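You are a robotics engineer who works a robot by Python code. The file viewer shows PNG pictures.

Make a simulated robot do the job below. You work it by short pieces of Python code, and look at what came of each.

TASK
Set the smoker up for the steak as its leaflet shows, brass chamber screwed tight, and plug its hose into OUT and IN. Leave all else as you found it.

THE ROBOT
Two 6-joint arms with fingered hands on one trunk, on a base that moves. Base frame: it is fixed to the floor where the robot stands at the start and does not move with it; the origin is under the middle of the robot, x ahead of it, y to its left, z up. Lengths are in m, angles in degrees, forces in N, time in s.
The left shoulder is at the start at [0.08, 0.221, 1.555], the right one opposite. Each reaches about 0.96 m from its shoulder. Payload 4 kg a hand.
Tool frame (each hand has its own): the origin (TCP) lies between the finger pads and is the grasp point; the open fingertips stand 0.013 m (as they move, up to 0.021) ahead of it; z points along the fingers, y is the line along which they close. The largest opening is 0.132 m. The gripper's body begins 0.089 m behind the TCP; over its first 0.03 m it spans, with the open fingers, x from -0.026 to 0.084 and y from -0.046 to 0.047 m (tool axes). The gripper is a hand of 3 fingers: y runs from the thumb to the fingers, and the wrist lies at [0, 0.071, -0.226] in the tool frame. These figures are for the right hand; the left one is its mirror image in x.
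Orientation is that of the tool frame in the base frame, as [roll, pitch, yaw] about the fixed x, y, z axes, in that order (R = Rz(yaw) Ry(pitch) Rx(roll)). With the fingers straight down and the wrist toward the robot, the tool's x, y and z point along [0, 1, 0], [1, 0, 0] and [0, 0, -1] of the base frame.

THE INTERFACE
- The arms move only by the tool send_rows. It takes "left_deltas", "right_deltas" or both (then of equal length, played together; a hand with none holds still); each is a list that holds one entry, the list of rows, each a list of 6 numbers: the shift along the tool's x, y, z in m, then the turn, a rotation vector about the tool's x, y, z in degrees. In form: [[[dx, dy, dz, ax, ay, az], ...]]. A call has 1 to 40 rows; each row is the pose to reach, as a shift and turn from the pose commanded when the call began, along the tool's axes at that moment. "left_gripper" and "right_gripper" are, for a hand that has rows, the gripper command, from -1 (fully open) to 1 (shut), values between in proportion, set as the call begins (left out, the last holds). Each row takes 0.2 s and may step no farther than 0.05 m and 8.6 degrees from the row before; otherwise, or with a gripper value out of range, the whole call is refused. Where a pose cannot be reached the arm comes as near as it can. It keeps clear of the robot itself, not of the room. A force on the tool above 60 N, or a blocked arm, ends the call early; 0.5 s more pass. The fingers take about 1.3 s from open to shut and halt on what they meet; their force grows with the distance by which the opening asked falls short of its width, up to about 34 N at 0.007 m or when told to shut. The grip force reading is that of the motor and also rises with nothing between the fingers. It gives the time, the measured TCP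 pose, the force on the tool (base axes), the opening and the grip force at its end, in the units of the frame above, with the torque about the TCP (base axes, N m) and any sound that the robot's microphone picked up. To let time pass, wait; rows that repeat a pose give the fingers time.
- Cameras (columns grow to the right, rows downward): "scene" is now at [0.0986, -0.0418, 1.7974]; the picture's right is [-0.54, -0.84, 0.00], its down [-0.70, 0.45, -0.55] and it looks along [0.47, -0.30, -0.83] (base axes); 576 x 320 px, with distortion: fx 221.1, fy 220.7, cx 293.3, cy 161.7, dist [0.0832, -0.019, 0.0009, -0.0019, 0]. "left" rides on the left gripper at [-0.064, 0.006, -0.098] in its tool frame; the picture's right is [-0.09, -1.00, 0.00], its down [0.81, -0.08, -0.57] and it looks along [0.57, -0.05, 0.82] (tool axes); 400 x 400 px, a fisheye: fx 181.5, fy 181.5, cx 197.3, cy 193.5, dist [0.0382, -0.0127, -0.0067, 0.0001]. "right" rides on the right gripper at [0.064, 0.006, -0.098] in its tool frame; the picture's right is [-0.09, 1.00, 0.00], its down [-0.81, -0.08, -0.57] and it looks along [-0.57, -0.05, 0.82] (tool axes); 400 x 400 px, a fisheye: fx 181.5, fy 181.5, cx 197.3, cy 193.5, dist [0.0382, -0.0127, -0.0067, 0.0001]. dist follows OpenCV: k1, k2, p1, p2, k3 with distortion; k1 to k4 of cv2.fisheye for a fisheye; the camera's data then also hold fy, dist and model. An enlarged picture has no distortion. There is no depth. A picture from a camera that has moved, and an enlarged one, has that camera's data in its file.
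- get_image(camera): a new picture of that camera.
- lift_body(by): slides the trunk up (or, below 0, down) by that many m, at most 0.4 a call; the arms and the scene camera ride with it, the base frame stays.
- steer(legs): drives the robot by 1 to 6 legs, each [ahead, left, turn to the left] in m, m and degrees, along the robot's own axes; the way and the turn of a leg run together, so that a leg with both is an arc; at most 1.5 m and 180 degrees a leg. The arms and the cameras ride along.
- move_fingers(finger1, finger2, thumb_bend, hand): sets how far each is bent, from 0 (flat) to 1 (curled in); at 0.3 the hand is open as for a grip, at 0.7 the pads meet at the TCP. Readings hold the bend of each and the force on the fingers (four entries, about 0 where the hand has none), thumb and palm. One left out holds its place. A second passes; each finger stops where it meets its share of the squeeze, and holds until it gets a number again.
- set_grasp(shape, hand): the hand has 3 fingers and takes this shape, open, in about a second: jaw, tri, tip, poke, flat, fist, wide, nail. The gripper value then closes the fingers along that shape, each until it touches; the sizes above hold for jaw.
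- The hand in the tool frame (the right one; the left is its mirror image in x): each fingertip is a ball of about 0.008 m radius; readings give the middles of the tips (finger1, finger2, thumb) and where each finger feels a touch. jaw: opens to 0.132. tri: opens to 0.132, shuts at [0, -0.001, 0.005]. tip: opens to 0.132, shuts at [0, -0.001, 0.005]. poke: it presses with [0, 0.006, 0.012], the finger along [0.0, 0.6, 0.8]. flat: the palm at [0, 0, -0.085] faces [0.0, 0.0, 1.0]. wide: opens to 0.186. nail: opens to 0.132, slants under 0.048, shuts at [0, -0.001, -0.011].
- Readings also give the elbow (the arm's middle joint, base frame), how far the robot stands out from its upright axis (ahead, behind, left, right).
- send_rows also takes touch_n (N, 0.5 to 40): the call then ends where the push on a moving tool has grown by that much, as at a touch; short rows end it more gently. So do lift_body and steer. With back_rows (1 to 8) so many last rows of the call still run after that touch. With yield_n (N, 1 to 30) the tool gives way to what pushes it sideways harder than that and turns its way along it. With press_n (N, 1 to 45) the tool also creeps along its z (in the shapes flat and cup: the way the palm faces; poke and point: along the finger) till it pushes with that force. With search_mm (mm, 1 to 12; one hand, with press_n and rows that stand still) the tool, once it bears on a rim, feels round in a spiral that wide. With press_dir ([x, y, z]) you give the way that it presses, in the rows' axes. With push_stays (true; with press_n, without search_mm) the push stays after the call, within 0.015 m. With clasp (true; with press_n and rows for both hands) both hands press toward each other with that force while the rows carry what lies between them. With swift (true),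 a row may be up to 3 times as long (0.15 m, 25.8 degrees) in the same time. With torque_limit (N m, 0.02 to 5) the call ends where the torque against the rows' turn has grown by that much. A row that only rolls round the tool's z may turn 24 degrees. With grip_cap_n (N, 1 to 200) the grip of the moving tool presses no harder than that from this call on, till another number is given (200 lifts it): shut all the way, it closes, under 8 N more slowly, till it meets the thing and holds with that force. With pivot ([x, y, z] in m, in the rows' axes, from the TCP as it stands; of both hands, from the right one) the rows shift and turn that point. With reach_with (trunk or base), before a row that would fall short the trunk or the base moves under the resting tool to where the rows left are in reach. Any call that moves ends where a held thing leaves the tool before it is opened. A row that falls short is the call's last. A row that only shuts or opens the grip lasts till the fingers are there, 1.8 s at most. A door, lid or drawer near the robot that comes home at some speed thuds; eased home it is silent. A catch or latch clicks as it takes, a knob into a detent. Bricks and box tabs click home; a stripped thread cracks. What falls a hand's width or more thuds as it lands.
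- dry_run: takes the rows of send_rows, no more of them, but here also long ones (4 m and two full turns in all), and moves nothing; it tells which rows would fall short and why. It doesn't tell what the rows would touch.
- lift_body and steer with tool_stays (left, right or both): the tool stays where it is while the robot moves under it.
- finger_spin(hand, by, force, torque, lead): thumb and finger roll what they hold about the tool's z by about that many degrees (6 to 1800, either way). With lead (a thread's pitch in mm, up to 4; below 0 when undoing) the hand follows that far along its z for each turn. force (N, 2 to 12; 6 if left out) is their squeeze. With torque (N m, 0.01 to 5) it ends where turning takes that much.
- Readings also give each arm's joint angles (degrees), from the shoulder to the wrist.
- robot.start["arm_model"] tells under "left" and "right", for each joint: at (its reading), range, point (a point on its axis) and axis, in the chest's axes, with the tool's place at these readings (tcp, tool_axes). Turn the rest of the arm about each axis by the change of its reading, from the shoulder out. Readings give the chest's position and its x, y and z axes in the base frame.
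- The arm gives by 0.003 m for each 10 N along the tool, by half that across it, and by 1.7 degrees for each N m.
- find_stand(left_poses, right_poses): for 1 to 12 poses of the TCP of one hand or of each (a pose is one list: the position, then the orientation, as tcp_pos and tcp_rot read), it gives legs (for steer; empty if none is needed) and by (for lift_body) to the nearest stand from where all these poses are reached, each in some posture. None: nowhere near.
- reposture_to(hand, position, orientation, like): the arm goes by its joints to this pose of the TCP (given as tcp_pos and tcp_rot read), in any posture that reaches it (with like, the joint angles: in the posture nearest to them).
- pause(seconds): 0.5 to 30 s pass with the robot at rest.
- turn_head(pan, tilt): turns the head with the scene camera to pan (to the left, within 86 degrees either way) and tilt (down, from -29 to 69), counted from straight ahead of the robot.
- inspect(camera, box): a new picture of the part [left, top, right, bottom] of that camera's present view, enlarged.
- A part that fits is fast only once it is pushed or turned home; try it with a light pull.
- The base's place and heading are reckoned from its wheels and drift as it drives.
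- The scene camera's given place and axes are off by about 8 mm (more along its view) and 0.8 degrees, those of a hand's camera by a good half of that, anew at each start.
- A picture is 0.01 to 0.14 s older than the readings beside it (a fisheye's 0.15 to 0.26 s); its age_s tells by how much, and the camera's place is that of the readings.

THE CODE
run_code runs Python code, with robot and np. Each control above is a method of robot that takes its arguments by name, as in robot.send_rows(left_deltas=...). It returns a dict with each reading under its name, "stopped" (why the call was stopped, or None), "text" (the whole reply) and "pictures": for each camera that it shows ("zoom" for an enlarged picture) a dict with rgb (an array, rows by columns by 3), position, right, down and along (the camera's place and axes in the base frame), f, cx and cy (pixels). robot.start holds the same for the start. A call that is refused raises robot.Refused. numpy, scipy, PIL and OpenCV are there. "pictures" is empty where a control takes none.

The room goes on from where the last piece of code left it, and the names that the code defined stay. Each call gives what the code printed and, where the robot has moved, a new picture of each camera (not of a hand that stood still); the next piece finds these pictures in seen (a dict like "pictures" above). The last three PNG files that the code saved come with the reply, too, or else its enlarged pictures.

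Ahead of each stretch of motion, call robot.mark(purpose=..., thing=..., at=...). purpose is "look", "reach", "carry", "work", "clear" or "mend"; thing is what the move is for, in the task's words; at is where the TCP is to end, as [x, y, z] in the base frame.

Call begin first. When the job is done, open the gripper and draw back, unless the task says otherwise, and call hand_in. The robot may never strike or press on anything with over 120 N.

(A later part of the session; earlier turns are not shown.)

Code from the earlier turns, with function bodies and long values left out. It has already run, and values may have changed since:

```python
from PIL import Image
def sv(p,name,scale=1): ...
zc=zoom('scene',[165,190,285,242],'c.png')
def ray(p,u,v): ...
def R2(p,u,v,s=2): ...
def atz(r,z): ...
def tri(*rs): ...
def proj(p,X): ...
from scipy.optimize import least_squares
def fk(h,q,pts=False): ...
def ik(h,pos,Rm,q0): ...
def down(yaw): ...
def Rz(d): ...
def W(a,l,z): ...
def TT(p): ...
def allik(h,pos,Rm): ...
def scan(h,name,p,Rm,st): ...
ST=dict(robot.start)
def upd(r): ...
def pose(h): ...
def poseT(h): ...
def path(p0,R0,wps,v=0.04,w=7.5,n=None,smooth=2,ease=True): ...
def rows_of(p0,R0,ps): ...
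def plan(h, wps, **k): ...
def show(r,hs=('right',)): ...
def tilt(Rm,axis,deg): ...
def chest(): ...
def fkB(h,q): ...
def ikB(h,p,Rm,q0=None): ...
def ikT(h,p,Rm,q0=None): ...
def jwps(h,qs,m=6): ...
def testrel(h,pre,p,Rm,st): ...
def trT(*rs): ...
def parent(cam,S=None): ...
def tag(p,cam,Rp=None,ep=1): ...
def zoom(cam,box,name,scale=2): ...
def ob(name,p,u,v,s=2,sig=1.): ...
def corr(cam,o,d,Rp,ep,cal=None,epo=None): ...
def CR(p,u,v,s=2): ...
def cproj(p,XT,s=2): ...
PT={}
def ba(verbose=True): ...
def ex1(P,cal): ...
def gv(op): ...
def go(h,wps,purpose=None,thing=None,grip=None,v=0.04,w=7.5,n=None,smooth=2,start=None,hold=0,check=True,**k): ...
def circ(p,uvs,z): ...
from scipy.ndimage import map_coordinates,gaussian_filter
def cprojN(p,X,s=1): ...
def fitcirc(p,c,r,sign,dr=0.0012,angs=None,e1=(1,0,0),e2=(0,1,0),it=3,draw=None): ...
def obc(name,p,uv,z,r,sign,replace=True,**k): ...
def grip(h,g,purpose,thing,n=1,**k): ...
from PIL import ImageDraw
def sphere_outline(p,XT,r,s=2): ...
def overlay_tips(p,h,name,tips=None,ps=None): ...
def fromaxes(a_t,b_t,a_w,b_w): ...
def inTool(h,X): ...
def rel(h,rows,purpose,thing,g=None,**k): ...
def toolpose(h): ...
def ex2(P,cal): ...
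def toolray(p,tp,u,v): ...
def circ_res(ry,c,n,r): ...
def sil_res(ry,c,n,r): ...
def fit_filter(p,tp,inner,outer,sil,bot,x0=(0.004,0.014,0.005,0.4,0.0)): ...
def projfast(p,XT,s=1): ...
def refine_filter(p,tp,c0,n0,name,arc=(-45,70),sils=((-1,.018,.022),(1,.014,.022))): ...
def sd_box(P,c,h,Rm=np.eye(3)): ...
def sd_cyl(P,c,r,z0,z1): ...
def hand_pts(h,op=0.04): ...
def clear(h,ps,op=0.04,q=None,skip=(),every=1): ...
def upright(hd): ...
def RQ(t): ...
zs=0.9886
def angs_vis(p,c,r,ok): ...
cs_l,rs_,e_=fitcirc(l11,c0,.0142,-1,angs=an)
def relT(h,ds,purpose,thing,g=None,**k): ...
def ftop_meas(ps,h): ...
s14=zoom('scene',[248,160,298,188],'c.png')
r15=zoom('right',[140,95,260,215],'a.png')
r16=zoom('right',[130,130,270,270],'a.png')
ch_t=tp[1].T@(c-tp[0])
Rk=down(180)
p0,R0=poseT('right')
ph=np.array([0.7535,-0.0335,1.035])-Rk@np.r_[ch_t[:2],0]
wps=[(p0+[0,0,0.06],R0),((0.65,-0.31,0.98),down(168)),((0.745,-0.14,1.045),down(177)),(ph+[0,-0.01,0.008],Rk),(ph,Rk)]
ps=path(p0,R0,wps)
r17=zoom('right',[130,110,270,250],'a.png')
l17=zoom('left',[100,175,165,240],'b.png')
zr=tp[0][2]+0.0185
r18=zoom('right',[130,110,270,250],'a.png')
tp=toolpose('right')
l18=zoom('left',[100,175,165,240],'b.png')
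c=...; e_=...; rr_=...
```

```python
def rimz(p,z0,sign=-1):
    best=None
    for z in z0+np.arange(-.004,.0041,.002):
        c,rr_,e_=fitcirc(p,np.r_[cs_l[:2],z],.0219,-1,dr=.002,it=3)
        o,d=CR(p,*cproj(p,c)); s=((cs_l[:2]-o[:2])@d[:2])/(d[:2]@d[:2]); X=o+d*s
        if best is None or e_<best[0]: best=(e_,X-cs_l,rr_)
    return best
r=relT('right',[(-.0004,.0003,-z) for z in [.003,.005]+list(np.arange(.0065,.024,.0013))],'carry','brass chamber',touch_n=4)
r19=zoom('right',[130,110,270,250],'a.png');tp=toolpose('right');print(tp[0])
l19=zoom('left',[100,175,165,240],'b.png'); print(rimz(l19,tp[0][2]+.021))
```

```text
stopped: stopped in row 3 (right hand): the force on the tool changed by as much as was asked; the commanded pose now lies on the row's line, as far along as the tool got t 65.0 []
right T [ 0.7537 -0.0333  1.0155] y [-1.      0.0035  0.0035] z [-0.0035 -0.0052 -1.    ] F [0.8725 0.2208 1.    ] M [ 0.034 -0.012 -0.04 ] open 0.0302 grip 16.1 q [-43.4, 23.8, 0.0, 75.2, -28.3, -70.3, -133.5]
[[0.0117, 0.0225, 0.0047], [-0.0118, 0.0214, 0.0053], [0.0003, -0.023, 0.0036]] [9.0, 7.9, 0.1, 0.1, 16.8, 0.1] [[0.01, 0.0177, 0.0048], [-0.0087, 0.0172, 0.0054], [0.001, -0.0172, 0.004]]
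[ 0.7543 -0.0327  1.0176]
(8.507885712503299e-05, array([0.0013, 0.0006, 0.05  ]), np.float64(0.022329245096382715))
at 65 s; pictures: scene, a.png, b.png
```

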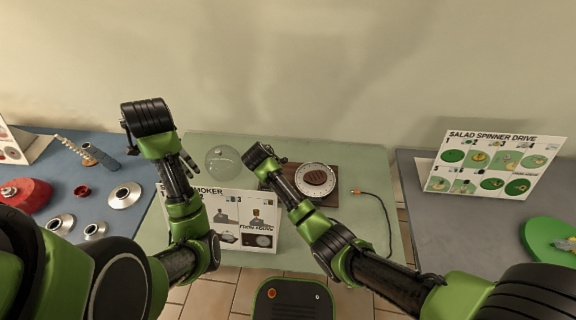

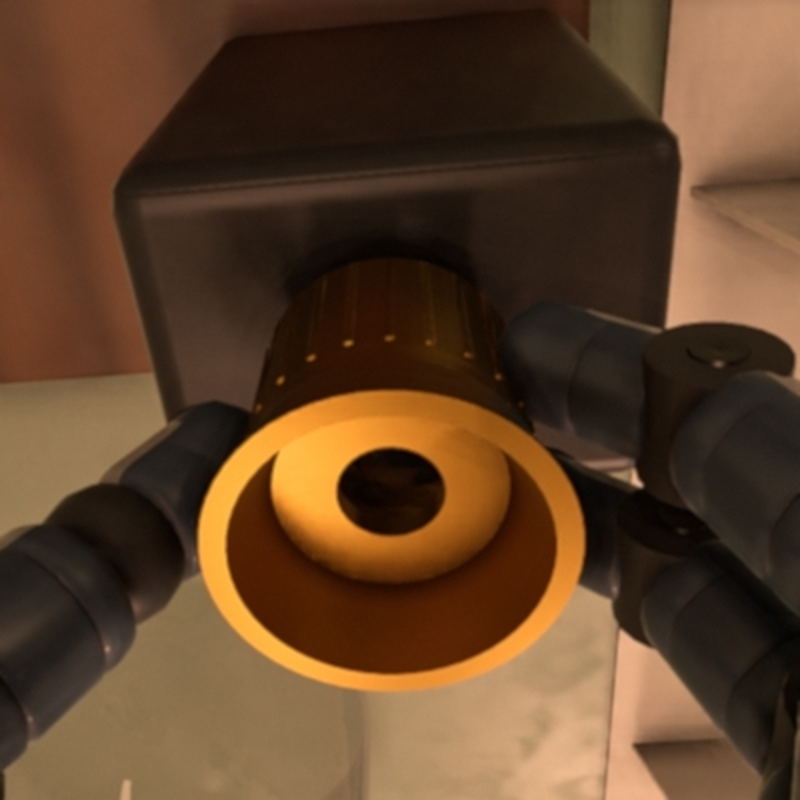

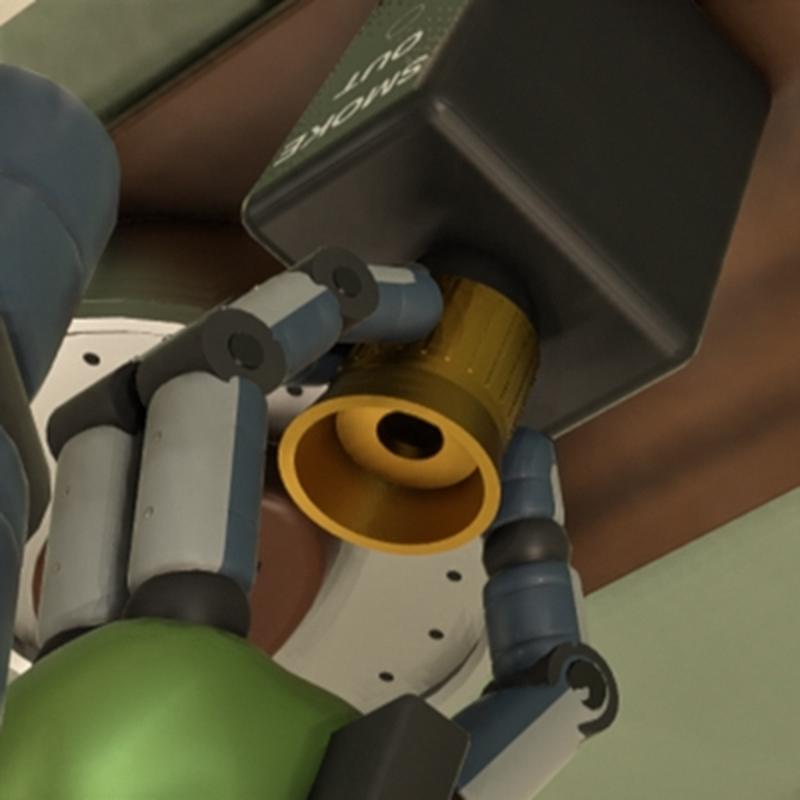

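```python
a=zoom('scene',[212,222,272,252],'a.png')
b=zoom('scene',[225,197,275,227],'b.png')
Image.fromarray(zc['rgb'][100:200,220:390]).resize((1190,700),Image.BICUBIC).save('c.png')
```

```text
at 65 s; pictures: a.png, b.png, c.png
```

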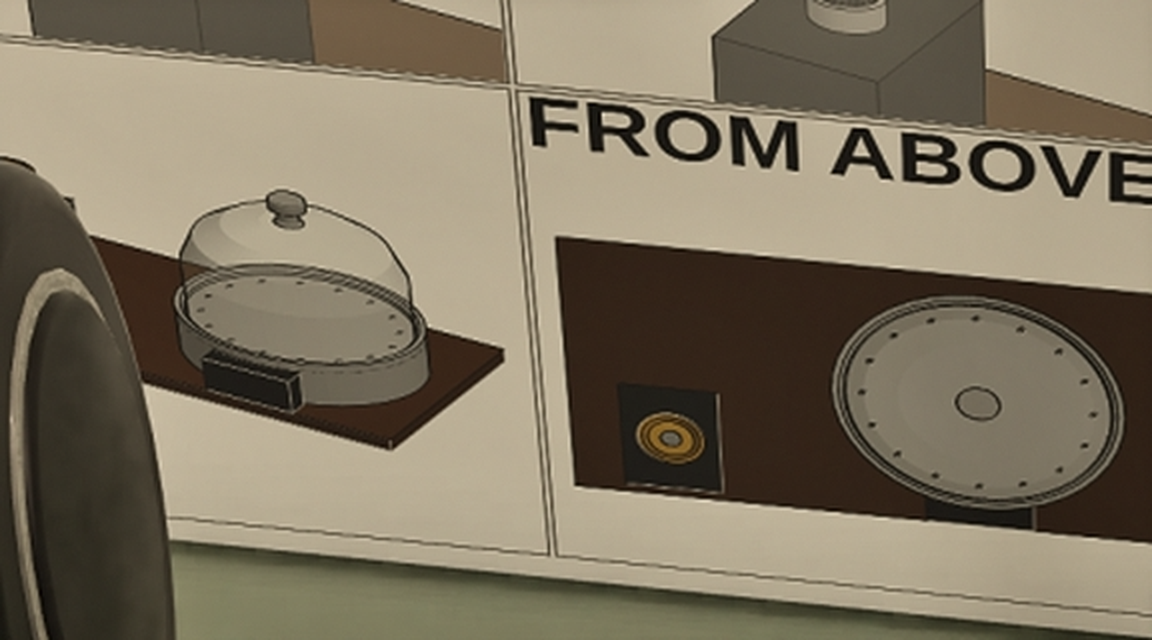

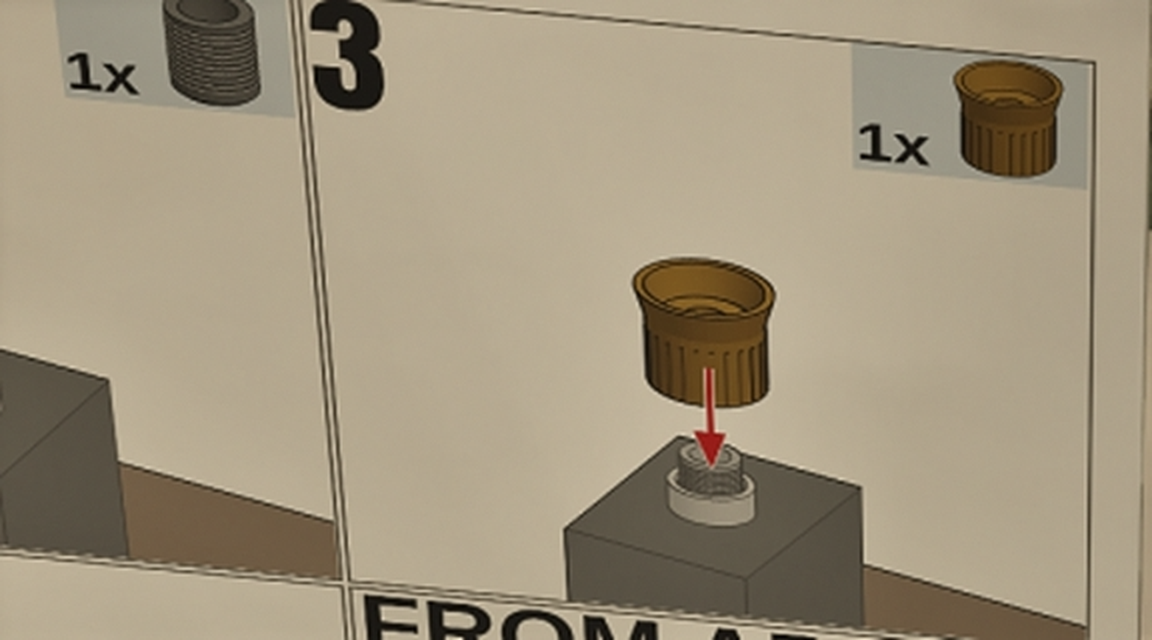

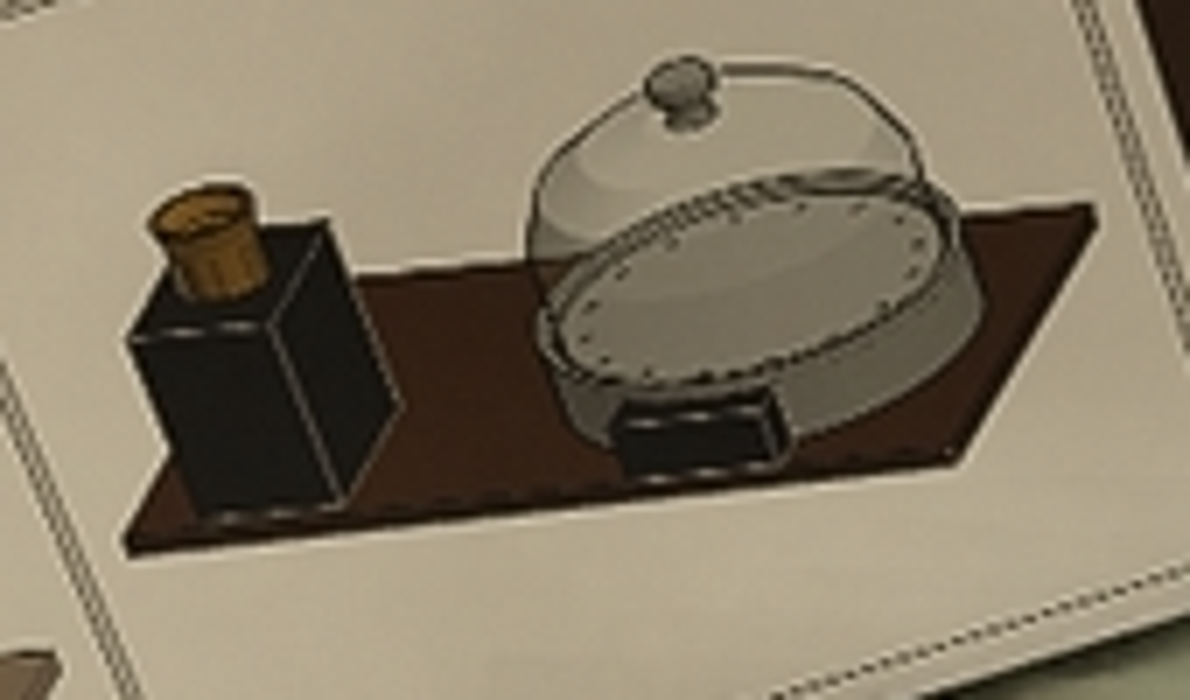

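```python
def bright(p,box,k=3,gam=.7):
    a=p['rgb'].astype(float)/255; a=np.clip(a*k,0,1)**gam*255
    return Image.fromarray(a.astype('uint8')).resize((a.shape[1]*2,a.shape[0]*2),Image.BICUBIC)
aa=np.linspace(0,2*np.pi,90);U=np.c_[np.cos(aa),np.sin(aa),0*aa]
def drawc(im,p,c,r,col=(0,255,255),U=U): ImageDraw.Draw(im).line([tuple(q) for q in projfast(p,np.array(c)+r*U,2)],fill=col)
print(CR(r17,0,0)[0],CR(r18,0,0)[0],CR(r19,0,0)[0])
for p,uv in((r17,(394,490)),(r19,(391,491)),(r16,(396,366))):
    o,d=CR(p,*uv); print('floor hole',o+d*((.0985+.0013-.0181+.0128)/-d[2])-o, o)
im=bright(r17,None,3.5); 
for z in(.9886,.9766): drawc(im,r17,(0.7513,-0.030,z),.0144)
im.crop((250,150,600,450)).resize((1050,900),Image.BICUBIC).save('a.png')
z_=zoom('right',[183,180,217,212],'b.png'); bright(z_,None,6).save('b.png')
bright(l19,None,2.2).crop((330,200,630,500)).resize((900,900),Image.BICUBIC).save('c.png')
```

```text
[ 0.7506 -0.1008  1.1368] [ 0.7477 -0.0999  1.1194] [ 0.7476 -0.0999  1.1192]
floor hole [ 0.006   0.0659 -0.0945] [ 0.7506 -0.1008  1.1368]
floor hole [ 0.006   0.0663 -0.0945] [ 0.7476 -0.0999  1.1192]
floor hole [ 0.0224  0.0633 -0.0945] [ 0.5909 -0.4208  0.9658]
at 65 s; pictures: a.png, b.png, c.png
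```

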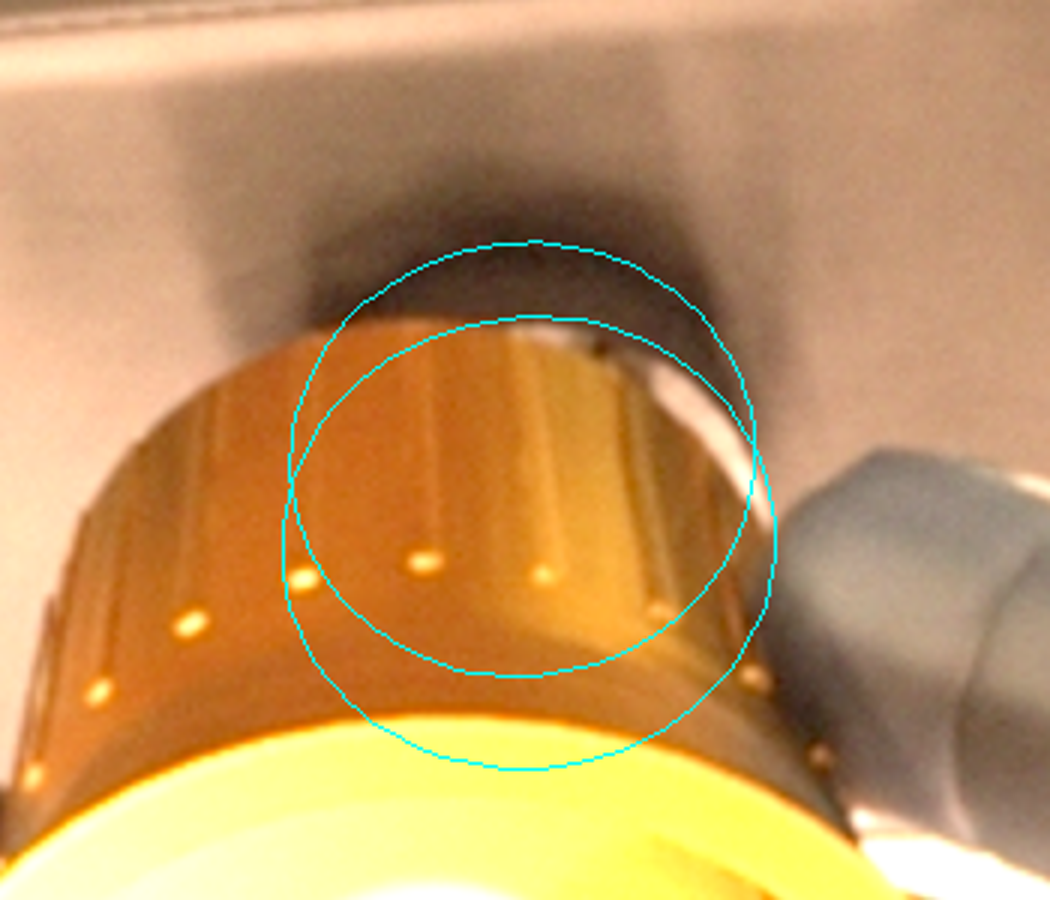

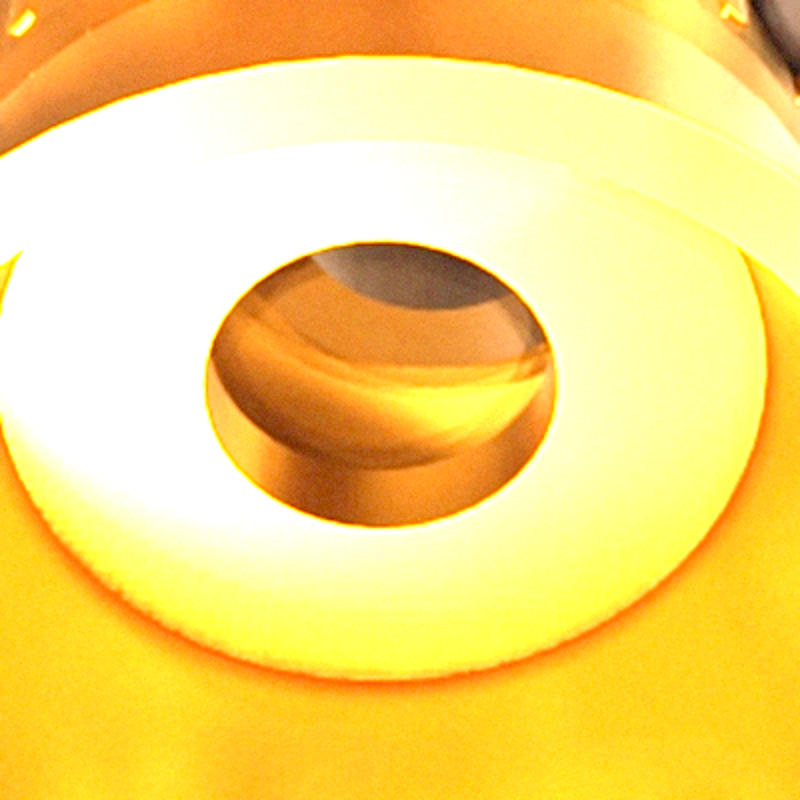

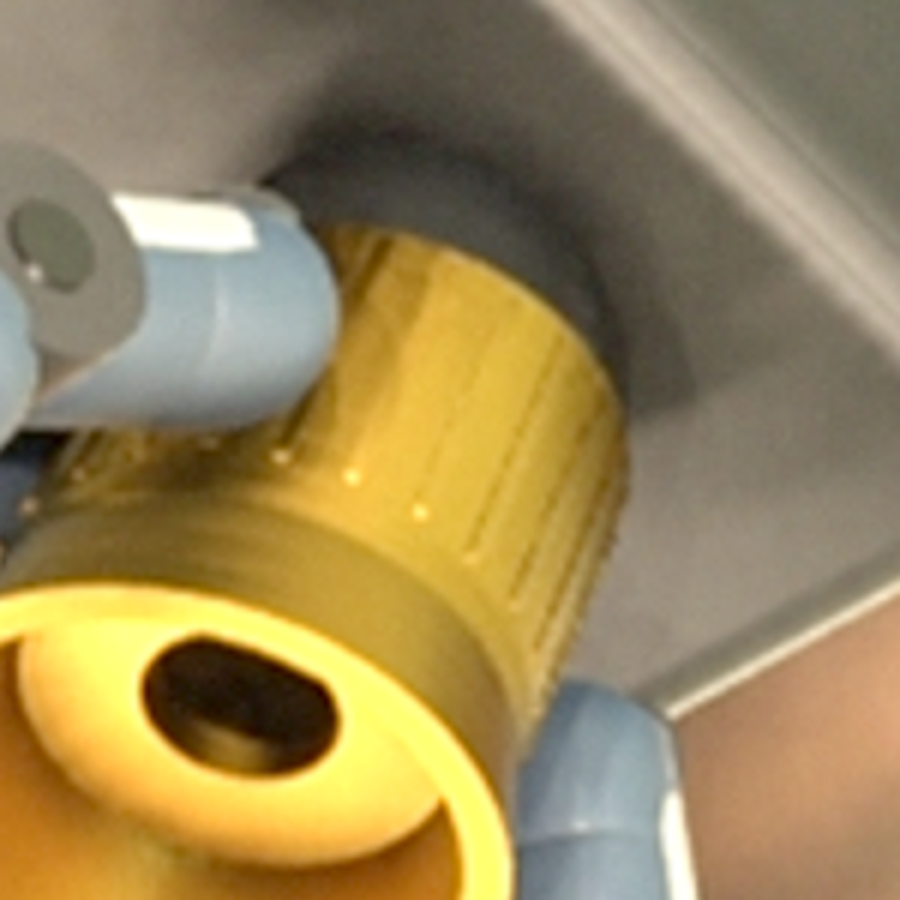

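```python
o=CR(z_,0,0)[0];print(o)
zf_=o[2]-0.0945
cf,rf=circ(z_,[(381,241),(207,385),(381,527),(555,385),(258,487),(505,485),(258,284)],zf_);print('floor hole',cf,rf)
def circR(p,uvs,z,r,c0):
    Q=np.array([atz(CR(p,*uv),z) for uv in uvs])[:,:2]
    s=least_squares(lambda x:np.hypot(*(Q-x).T)-r,c0[:2],x_scale=.001); return s.x,np.abs(s.fun).max()
for z in(0.999,1.0014,1.004):
    print(z,circR(z_,[(312,258),(345,287),(385,304),(430,309),(470,306),(503,298)],z,.0067,cf)[0]-cf[:2],circR(z_,[(270,300),(320,342),(370,361),(430,367),(490,364),(530,354)],z,.01,cf)[0]-cf[:2])
cr,rr_,e_=fitcirc(r19,atz(CR(r19,391,530),zf_+.0128),.0187,1,dr=.002,it=5);print('rim',cr-cf,rr_,e_)
```

```text
[ 0.7476 -0.0999  1.1192]
floor hole [ 0.7536 -0.0332  1.0247] 0.006773257011427653
0.999 [-0.0018  0.007 ] [-0.0021  0.0072]
1.0014 [-0.002   0.0054] [-0.0023  0.0056]
1.004 [-0.0021  0.0037] [-0.0024  0.0037]
rim [-0.0005 -0.0048  0.0128] 0.01858242564513244 0.00026977016115024496
at 65 s; pictures: none, as the robot has not moved
```

```python
def edge_pts(p,c,n,r,sign,dr,angs):
    g=gaussian_filter(p['rgb'].astype(float).mean(2),0.7); e1=np.cross([0,1,0],n);e1/=np.linalg.norm(e1);e2=np.cross(n,e1);t=np.linspace(-1,1,41)[:,None];out=[]
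    for a in np.radians(angs):
        u=np.cos(a)*e1+np.sin(a)*e2; uv=projfast(p,c+r*u+t*dr*u); pr=map_coordinates(g,[uv[:,1],uv[:,0]],order=1,mode='nearest'); gr=np.gradient(pr)*sign
        i=gr.argmax(); 
        if gr[i]<.8: continue
        sl=slice(max(0,i-4),i+5); w=np.clip(gr[sl],0,None)**2; out.append((uv[sl]*w[:,None]).sum(0)/w.sum())
    return [CR(p,*((q+.5)*2-.5)) for q in out]
def fit_ch(p,c0,dims,free=False,name=None,fixn=False,drs=(.003,.002,.0012,.001)):
    x=np.r_[c0,0,0,dims]
    def nn(x): n=np.array([x[3],x[4],1.]);return n/np.linalg.norm(n)
    for dr in drs:
        c=x[:3];n=nn(x);A=np.arange(0,360,6)
        E=[edge_pts(p,c,n,x[5],-1,dr,A),edge_pts(p,c,n,x[6],1,dr,A),edge_pts(p,c-n*x[8],n,x[7],1,dr,A)]
        def f(x):
            c=x[:3];n=nn(x)
            r=[circ_res(y,c,n,x[5]) for y in E[0]]+[circ_res(y,c,n,x[6]) for y in E[1]]+[circ_res(y,c-n*x[8],n,x[7]) for y in E[2]]
            r+=[(x[2]-c0[2])*50,x[3]*5,x[4]*5] if free else list((x[5:]-dims)*50)
            return np.array(r)*1e4
        s=least_squares(f,x,x_scale=[.001]*3+[.03]*2+[.001]*4,loss='cauchy');x=s.x
    print(x,np.median(abs(s.fun)))
    if name:
        im=bright(p,None,1.2,1);c=x[:3];n=nn(x);e1=np.cross([0,1,0],n);e1/=np.linalg.norm(e1);UU=np.outer(np.cos(aa),e1)+np.outer(np.sin(aa),np.cross(n,e1))
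        for cc,r_ in((c,x[5]),(c,x[6]),(c-n*x[8],x[7]),(c-n*.0417,.0185)): drawc(im,p,cc,r_,U=UU)
        im.save(name)
    return x
x15=fit_ch(r15,np.array([0.6152,-0.3567,0.8827]),np.array([.022,.0187,.0066,.0128]),free=True,name='a.png')
dims=x15[5:]
x16=fit_ch(r16,np.array([0.6137,-0.3559,0.8827]),dims,name='b.png')
x19=fit_ch(r19,np.array([0.7533,-0.0345,1.036]),dims,name='c.png',drs=(.003,.003,.002,.0012,.001))
xl19=fit_ch(l19,np.array([0.7555,-0.0335,1.039]),dims)
```

```text
[ 0.6151 -0.3567  0.8827 -0.      0.      0.022   0.0188  0.0068  0.013 ] 0.30504794803749274
[ 0.6132 -0.3567  0.8837 -0.0204  0.0087  0.022   0.0188  0.0068  0.013 ] 0.2551511036434172
[ 0.7537 -0.0329  1.037   0.0003  0.0017  0.022   0.0188  0.0068  0.013 ] 0.22590291378812727
[ 0.7551 -0.0319  1.0403  0.0027  0.0017  0.022   0.0188  0.0068  0.013 ] 0.6487850057716295
at 65 s; pictures: a.png, b.png, c.png
```

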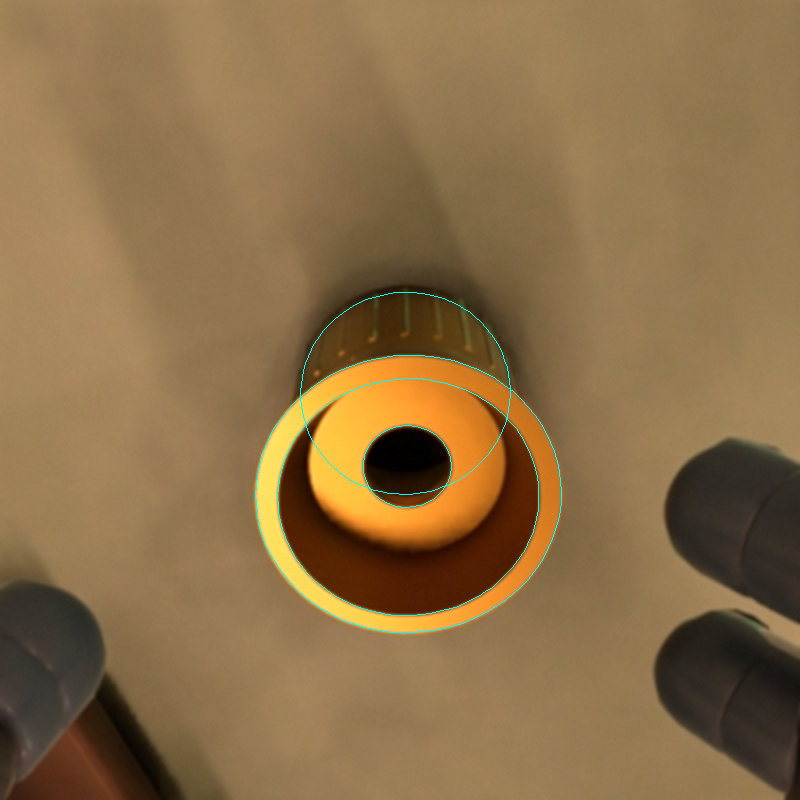

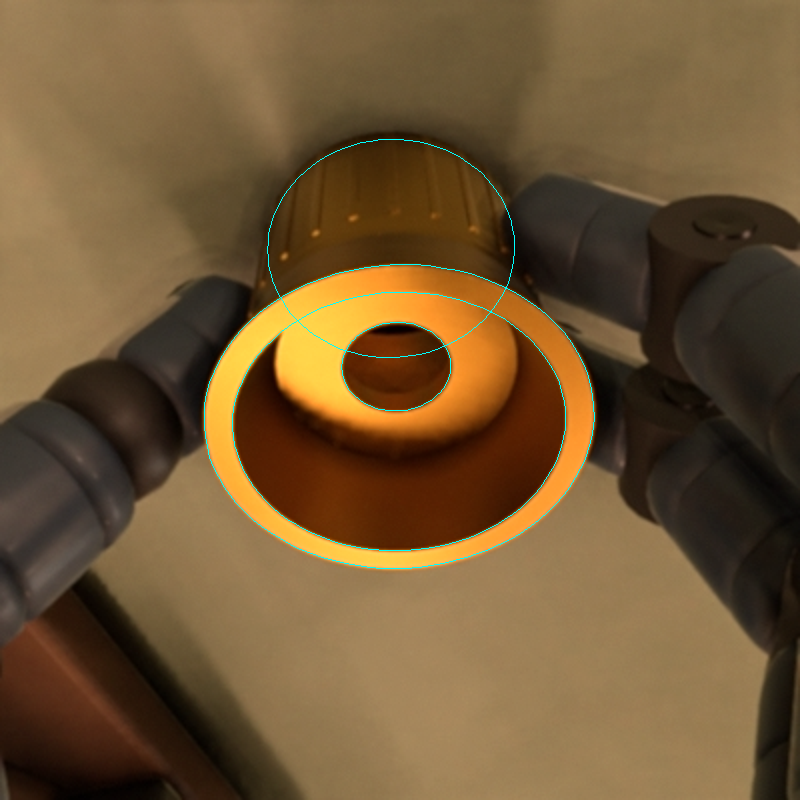

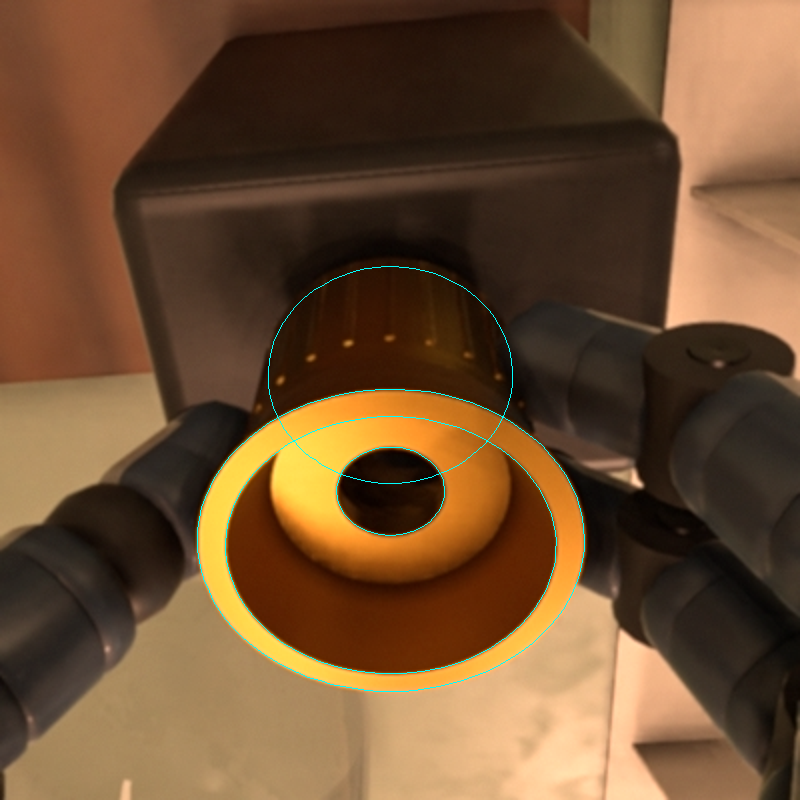

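```python
r=relT('right',[(-.0008,.001,.002),(-.0024,.0034,.002)]+[(-.0024,.0034,-z) for z in np.arange(0,.016,.0013)],'carry','brass chamber',touch_n=4)
r20=zoom('right',[130,110,270,250],'a.png');tp=toolpose('right');print(tp[0])
l20=zoom('left',[100,175,165,240],'b.png')
z_=zoom('right',[183,180,217,212],'c.png'); bright(z_,None,6).save('c.png')
x20=fit_ch(r20,np.r_[x19[:2]+[-.0024,.0034],tp[0][2]+.0194],dims,drs=(.003,.003,.002,.0012,.001))
xl20=fit_ch(l20,np.r_[cs_l[:2],tp[0][2]+.018],dims,drs=(.003,.003,.002,.0012,.001))
```

```text
stopped: stopped in row 8 (right hand): the force on the tool changed by as much as was asked; the commanded pose now lies on the row's line, as far along as the tool got t 67.1 []
right T [ 0.7507 -0.0286  1.012 ] y [-1.      0.0017 -0.    ] z [-0.    -0.007 -1.   ] F [ 2.1644 -2.0311 -1.    ] M [-0.0217 -0.0364  0.03  ] open 0.03 grip 15.7 q [-44.1, 23.8, 0.0, 74.5, -29.0, -70.1, -132.5]
[[0.0117, 0.0225, 0.0047], [-0.012, 0.0211, 0.0056], [0.0003, -0.023, 0.0036]] [9.0, 6.5, 0.0, 0.0, 17.3, 0.1] [[0.0098, 0.0179, 0.0051], [-0.0088, 0.018, 0.0047], [0.0009, -0.0172, 0.0043]]
[ 0.7517 -0.0294  1.0137]
[ 0.7507 -0.0278  1.0328 -0.0287  0.086   0.022   0.0188  0.0068  0.013 ] 0.3286994615914746
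[ 0.751  -0.0263  1.0368 -0.0247  0.0828  0.022   0.0188  0.0068  0.013 ] 0.5001857201628515
at 67 s; pictures: scene, right, a.png, b.png, c.png
```

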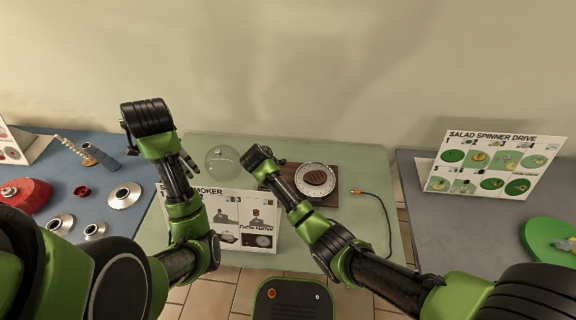

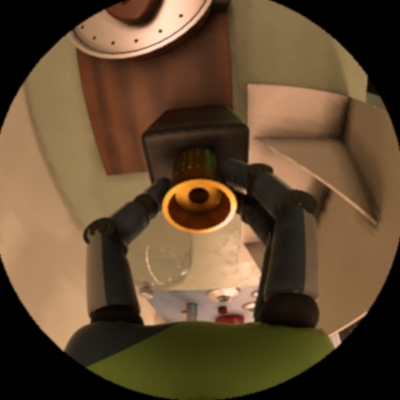

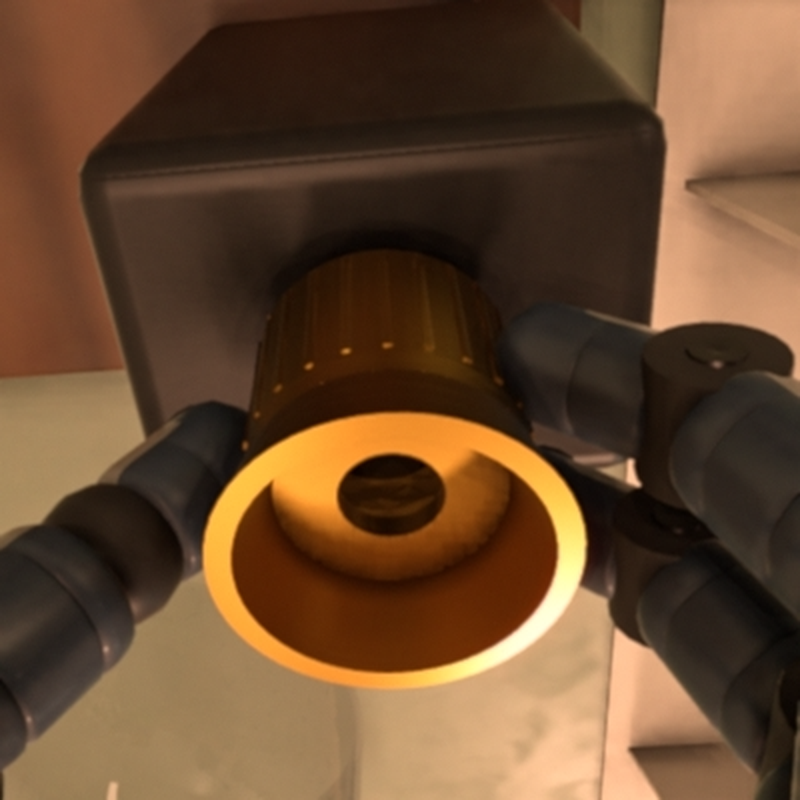

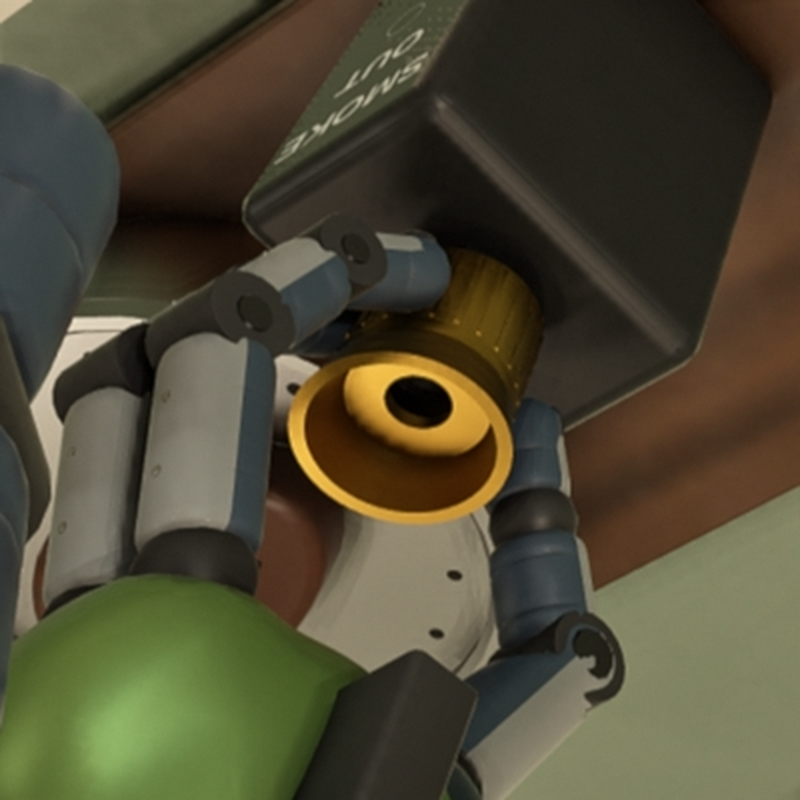

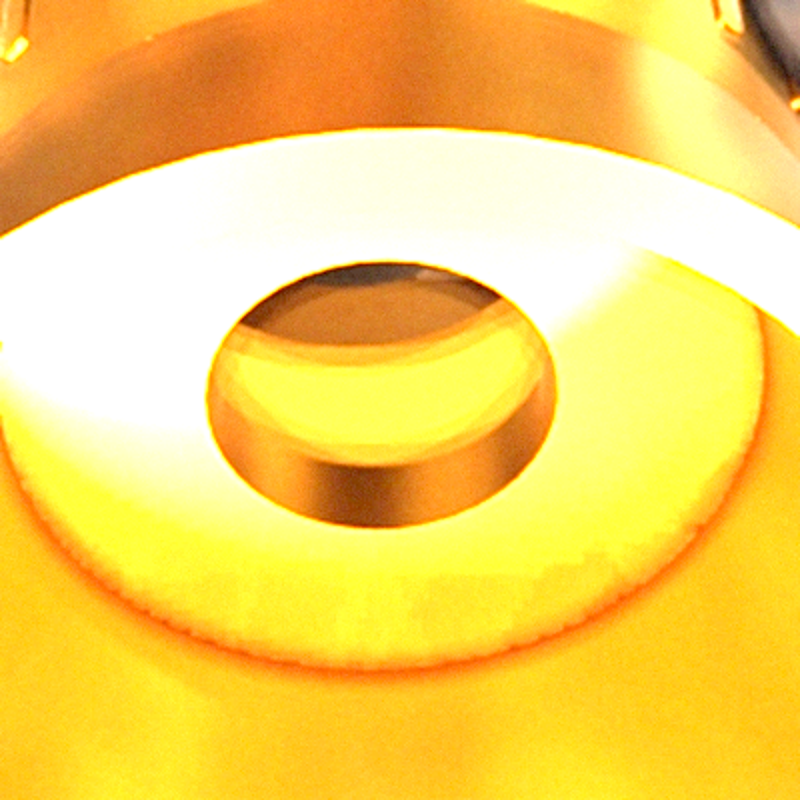

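```python
r=relT('right',[(.0007,-.0014,0),(.0013,-.0028,0),(.0013,-.0028,0),(.0013,-.0028,0)],'work','brass chamber',press_n=3)
print([l for l in r['text'].split('\n') if not l.startswith(('left','right_','chest','trunk','robot','stands','head'))],r.get('right_mean force'))
def look_ch(z=None):
    global r21,l21,tp
    r21=zoom('right',[130,110,270,250],'a.png');tp=toolpose('right');print('tp',tp[0])
    l21=zoom('left',[100,175,165,240],'b.png')
    x=fit_ch(r21,np.r_[0.7522,-.0315,z or tp[0][2]+.0194],dims,drs=(.003,.003,.002,.0012,.001))
    xl=fit_ch(l21,np.r_[cs_l[:2]+[-.001,.003],x[2]+.003],dims,drs=(.003,.003,.002,.0012,.001))
    print('bottom',x[:3]-.045*np.r_[x[3:5],1],'in tool',tp[1].T@(x[:3]-tp[0]));return x
x21=look_ch()
```

```text
stopped: None t 68.4 []
right T [ 0.7509 -0.03    1.0099] y [-1.      0.0035  0.    ] z [-0.    -0.007 -1.   ] F [ 2.9119 -0.501  -0.7   ] M [ 0.0123 -0.0485 -0.02  ] open 0.0299 grip 15.4 q [-43.9, 23.6, 0.0, 74.5, -28.9, -69.6, -132.5]
[[0.0117, 0.0225, 0.0047], [-0.012, 0.0211, 0.0056], [-0.0005, -0.0244, 0.0044]] [7.8, 6.8, 0.0, 0.0, 16.5, 0.1] [[0.0103, 0.0178, 0.0048], [-0.0094, 0.016, 0.005], [0.0016, -0.018, 0.0036]]
['t: 68.4', "right joints allow a turn about the tool's z of: [110.0, -30.0]"] [2.02, -0.84, -0.52]
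tp [ 0.7515 -0.0313  1.0108]
[ 0.751  -0.0305  1.0298 -0.0181  0.0497  0.022   0.0188  0.0068  0.013 ] 0.3258138517894764
[ 0.7515 -0.0286  1.0339 -0.0172  0.0486  0.022   0.0188  0.0068  0.013 ] 0.474732320420958
bottom [ 0.7518 -0.0328  0.9848] in tool [-0.0007  0.0005 -0.019 ]
at 68 s; pictures: scene, a.png, b.png
```

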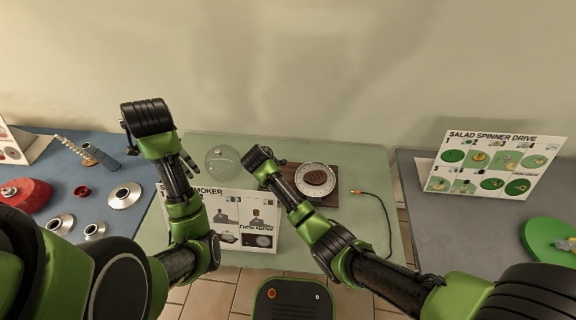

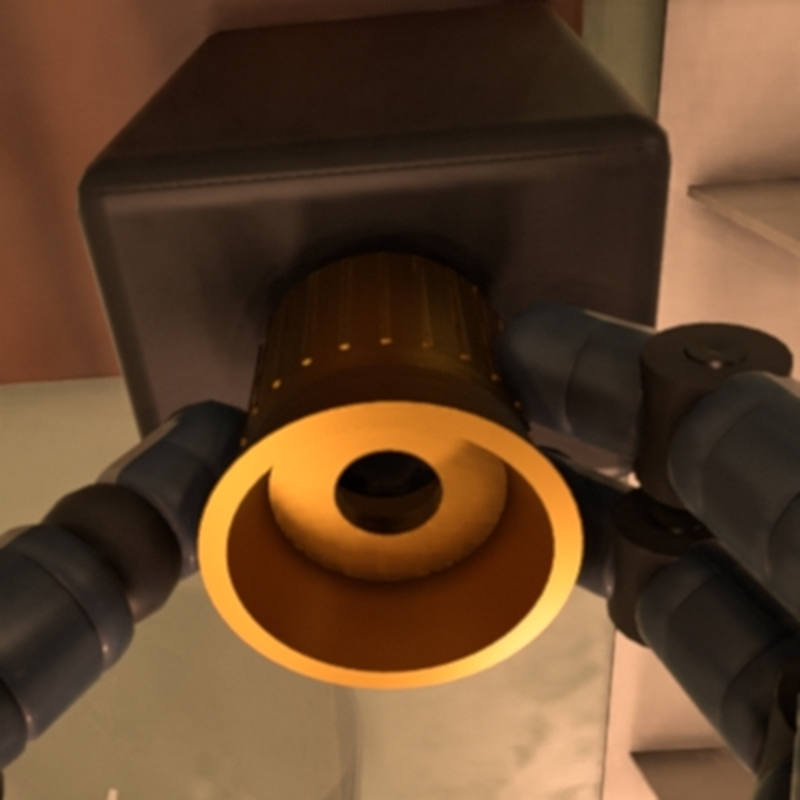

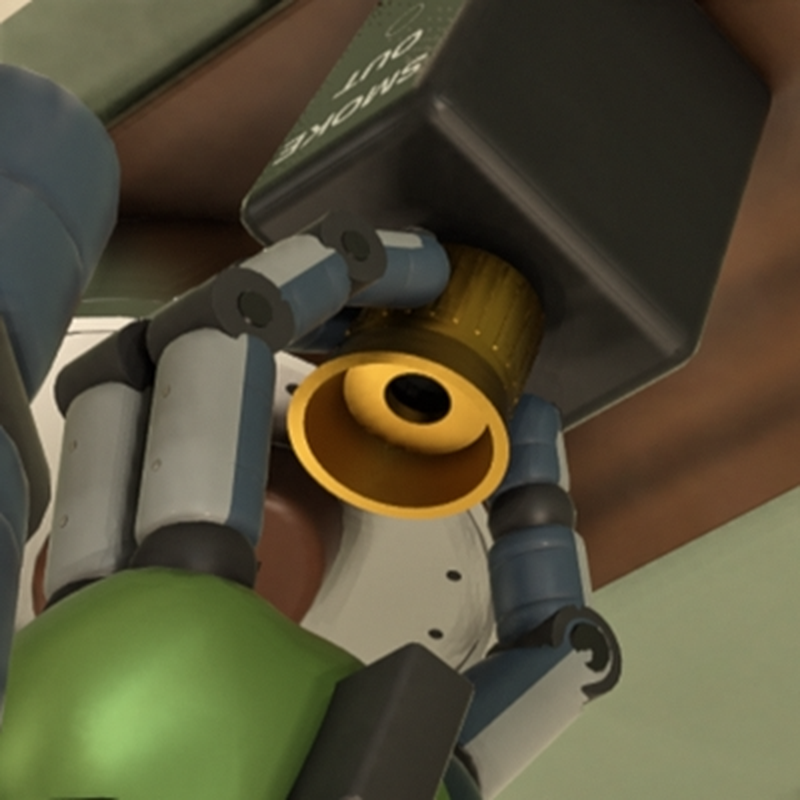

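```python
r=relT('right',[(.0006,-.0008,0)]+[(.0012,-.0015,0)]*7,'work','brass chamber',press_n=4)
print([l for l in r['text'].split('\n') if not l.startswith(('left','right_','chest','trunk','robot','stands','head'))],r.get('right_mean force'))
x21=look_ch()
```

```text
stopped: None t 70.2 []
right T [ 0.7513 -0.0296  1.008 ] y [-1.      0.0017  0.0017] z [-0.0017 -0.0017 -1.    ] F [-0.5911  3.1513  3.4   ] M [ 0.029   0.0486 -0.03  ] open 0.0294 grip 15.9 q [-43.6, 23.6, 0.0, 74.1, -28.6, -69.3, -132.5]
[[0.0117, 0.0225, 0.0047], [-0.012, 0.0211, 0.0056], [-0.0005, -0.0244, 0.0044]] [8.0, 9.2, 0.0, 0.0, 15.6, 0.0] [[0.0096, 0.018, 0.005], [-0.0092, 0.0163, 0.0045], [0.0018, -0.0181, 0.0037]]
['t: 70.2', "right joints allow a turn about the tool's z of: [110.0, -30.0]"] [0.24, 1.64, 3.07]
tp [ 0.7525 -0.0311  1.0091]
[ 0.7525 -0.0313  1.0284 -0.0017  0.0043  0.022   0.0188  0.0068  0.013 ] 0.2987765746998393
[ 0.7526 -0.0303  1.0324  0.0037  0.002   0.022   0.0188  0.0068  0.013 ] 0.6824704052381123
bottom [ 0.7526 -0.0315  0.9834] in tool [ 0.0003  0.     -0.0192]
at 70 s; pictures: scene, a.png, b.png
```

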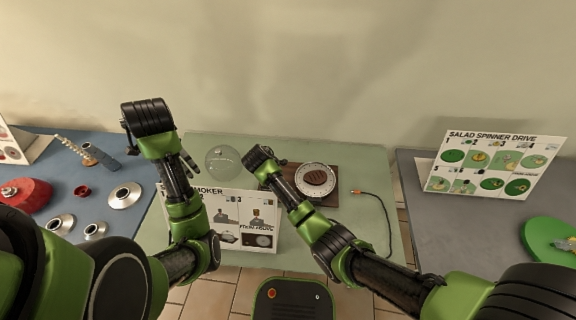

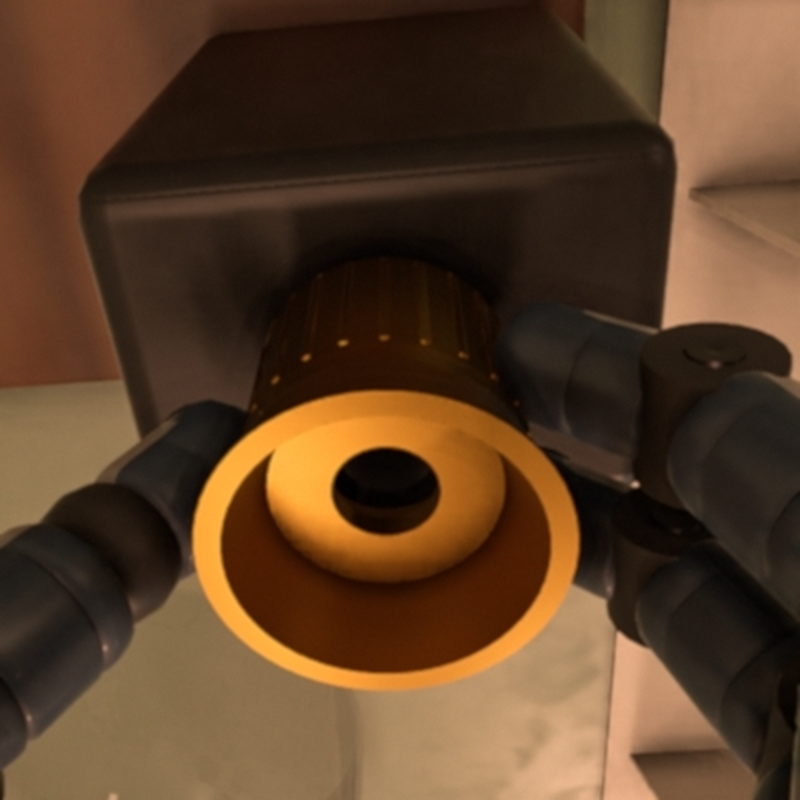

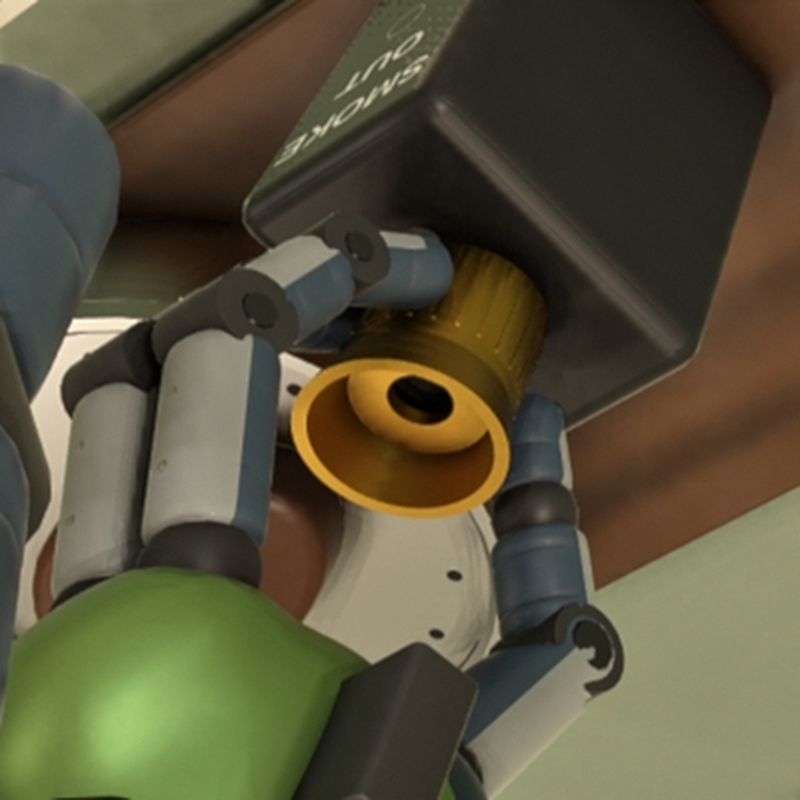

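```python
def extra(r): print([l for l in r['text'].split('\n') if not l.startswith(('left','right_','chest','trunk','robot x','stands','head'))])
robot.mark(purpose='work',thing='brass chamber',at=(np.array(ST['right_tcp_pos'])-[0,0,.002]).tolist())
r=robot.finger_spin(hand='right',by=360,force=7,torque=0.15,lead=2);show(r);extra(r);print(ST['right_fingertips'])
x22=look_ch()
```

```text
stopped: None t 116.5 []
right T [ 0.7513 -0.033   1.0063] y [-0.4955  0.8686  0.    ] z [ 0.003   0.0017 -1.    ] F [-0.3411  0.5326 -0.3   ] M [ 0.0025 -0.0097  0.04  ] open 0.0405 grip 0.0 q [-45.4, 36.4, 0.0, 53.0, -38.9, -99.4, -77.0]
['t: 116.5', 'fingers rolled: 360.0', 'strokes: 7']
[[0.0116, 0.0292, 0.0055], [-0.0114, 0.0292, 0.005], [0.0004, -0.0302, 0.0034]]
tp [ 0.7524 -0.0348  1.0072]
[ 0.7534 -0.0344  1.0266  0.0061  0.0041  0.022   0.0188  0.0068  0.013 ] 0.2976519118742137
[ 0.7543 -0.0336  1.0272 -0.0183  0.0092  0.022   0.0188  0.0068  0.013 ] 1.5979134139371514
bottom [ 0.7531 -0.0346  0.9816] in tool [-0.0011 -0.0002 -0.0194]
at 117 s; pictures: scene, right, a.png, b.png
```

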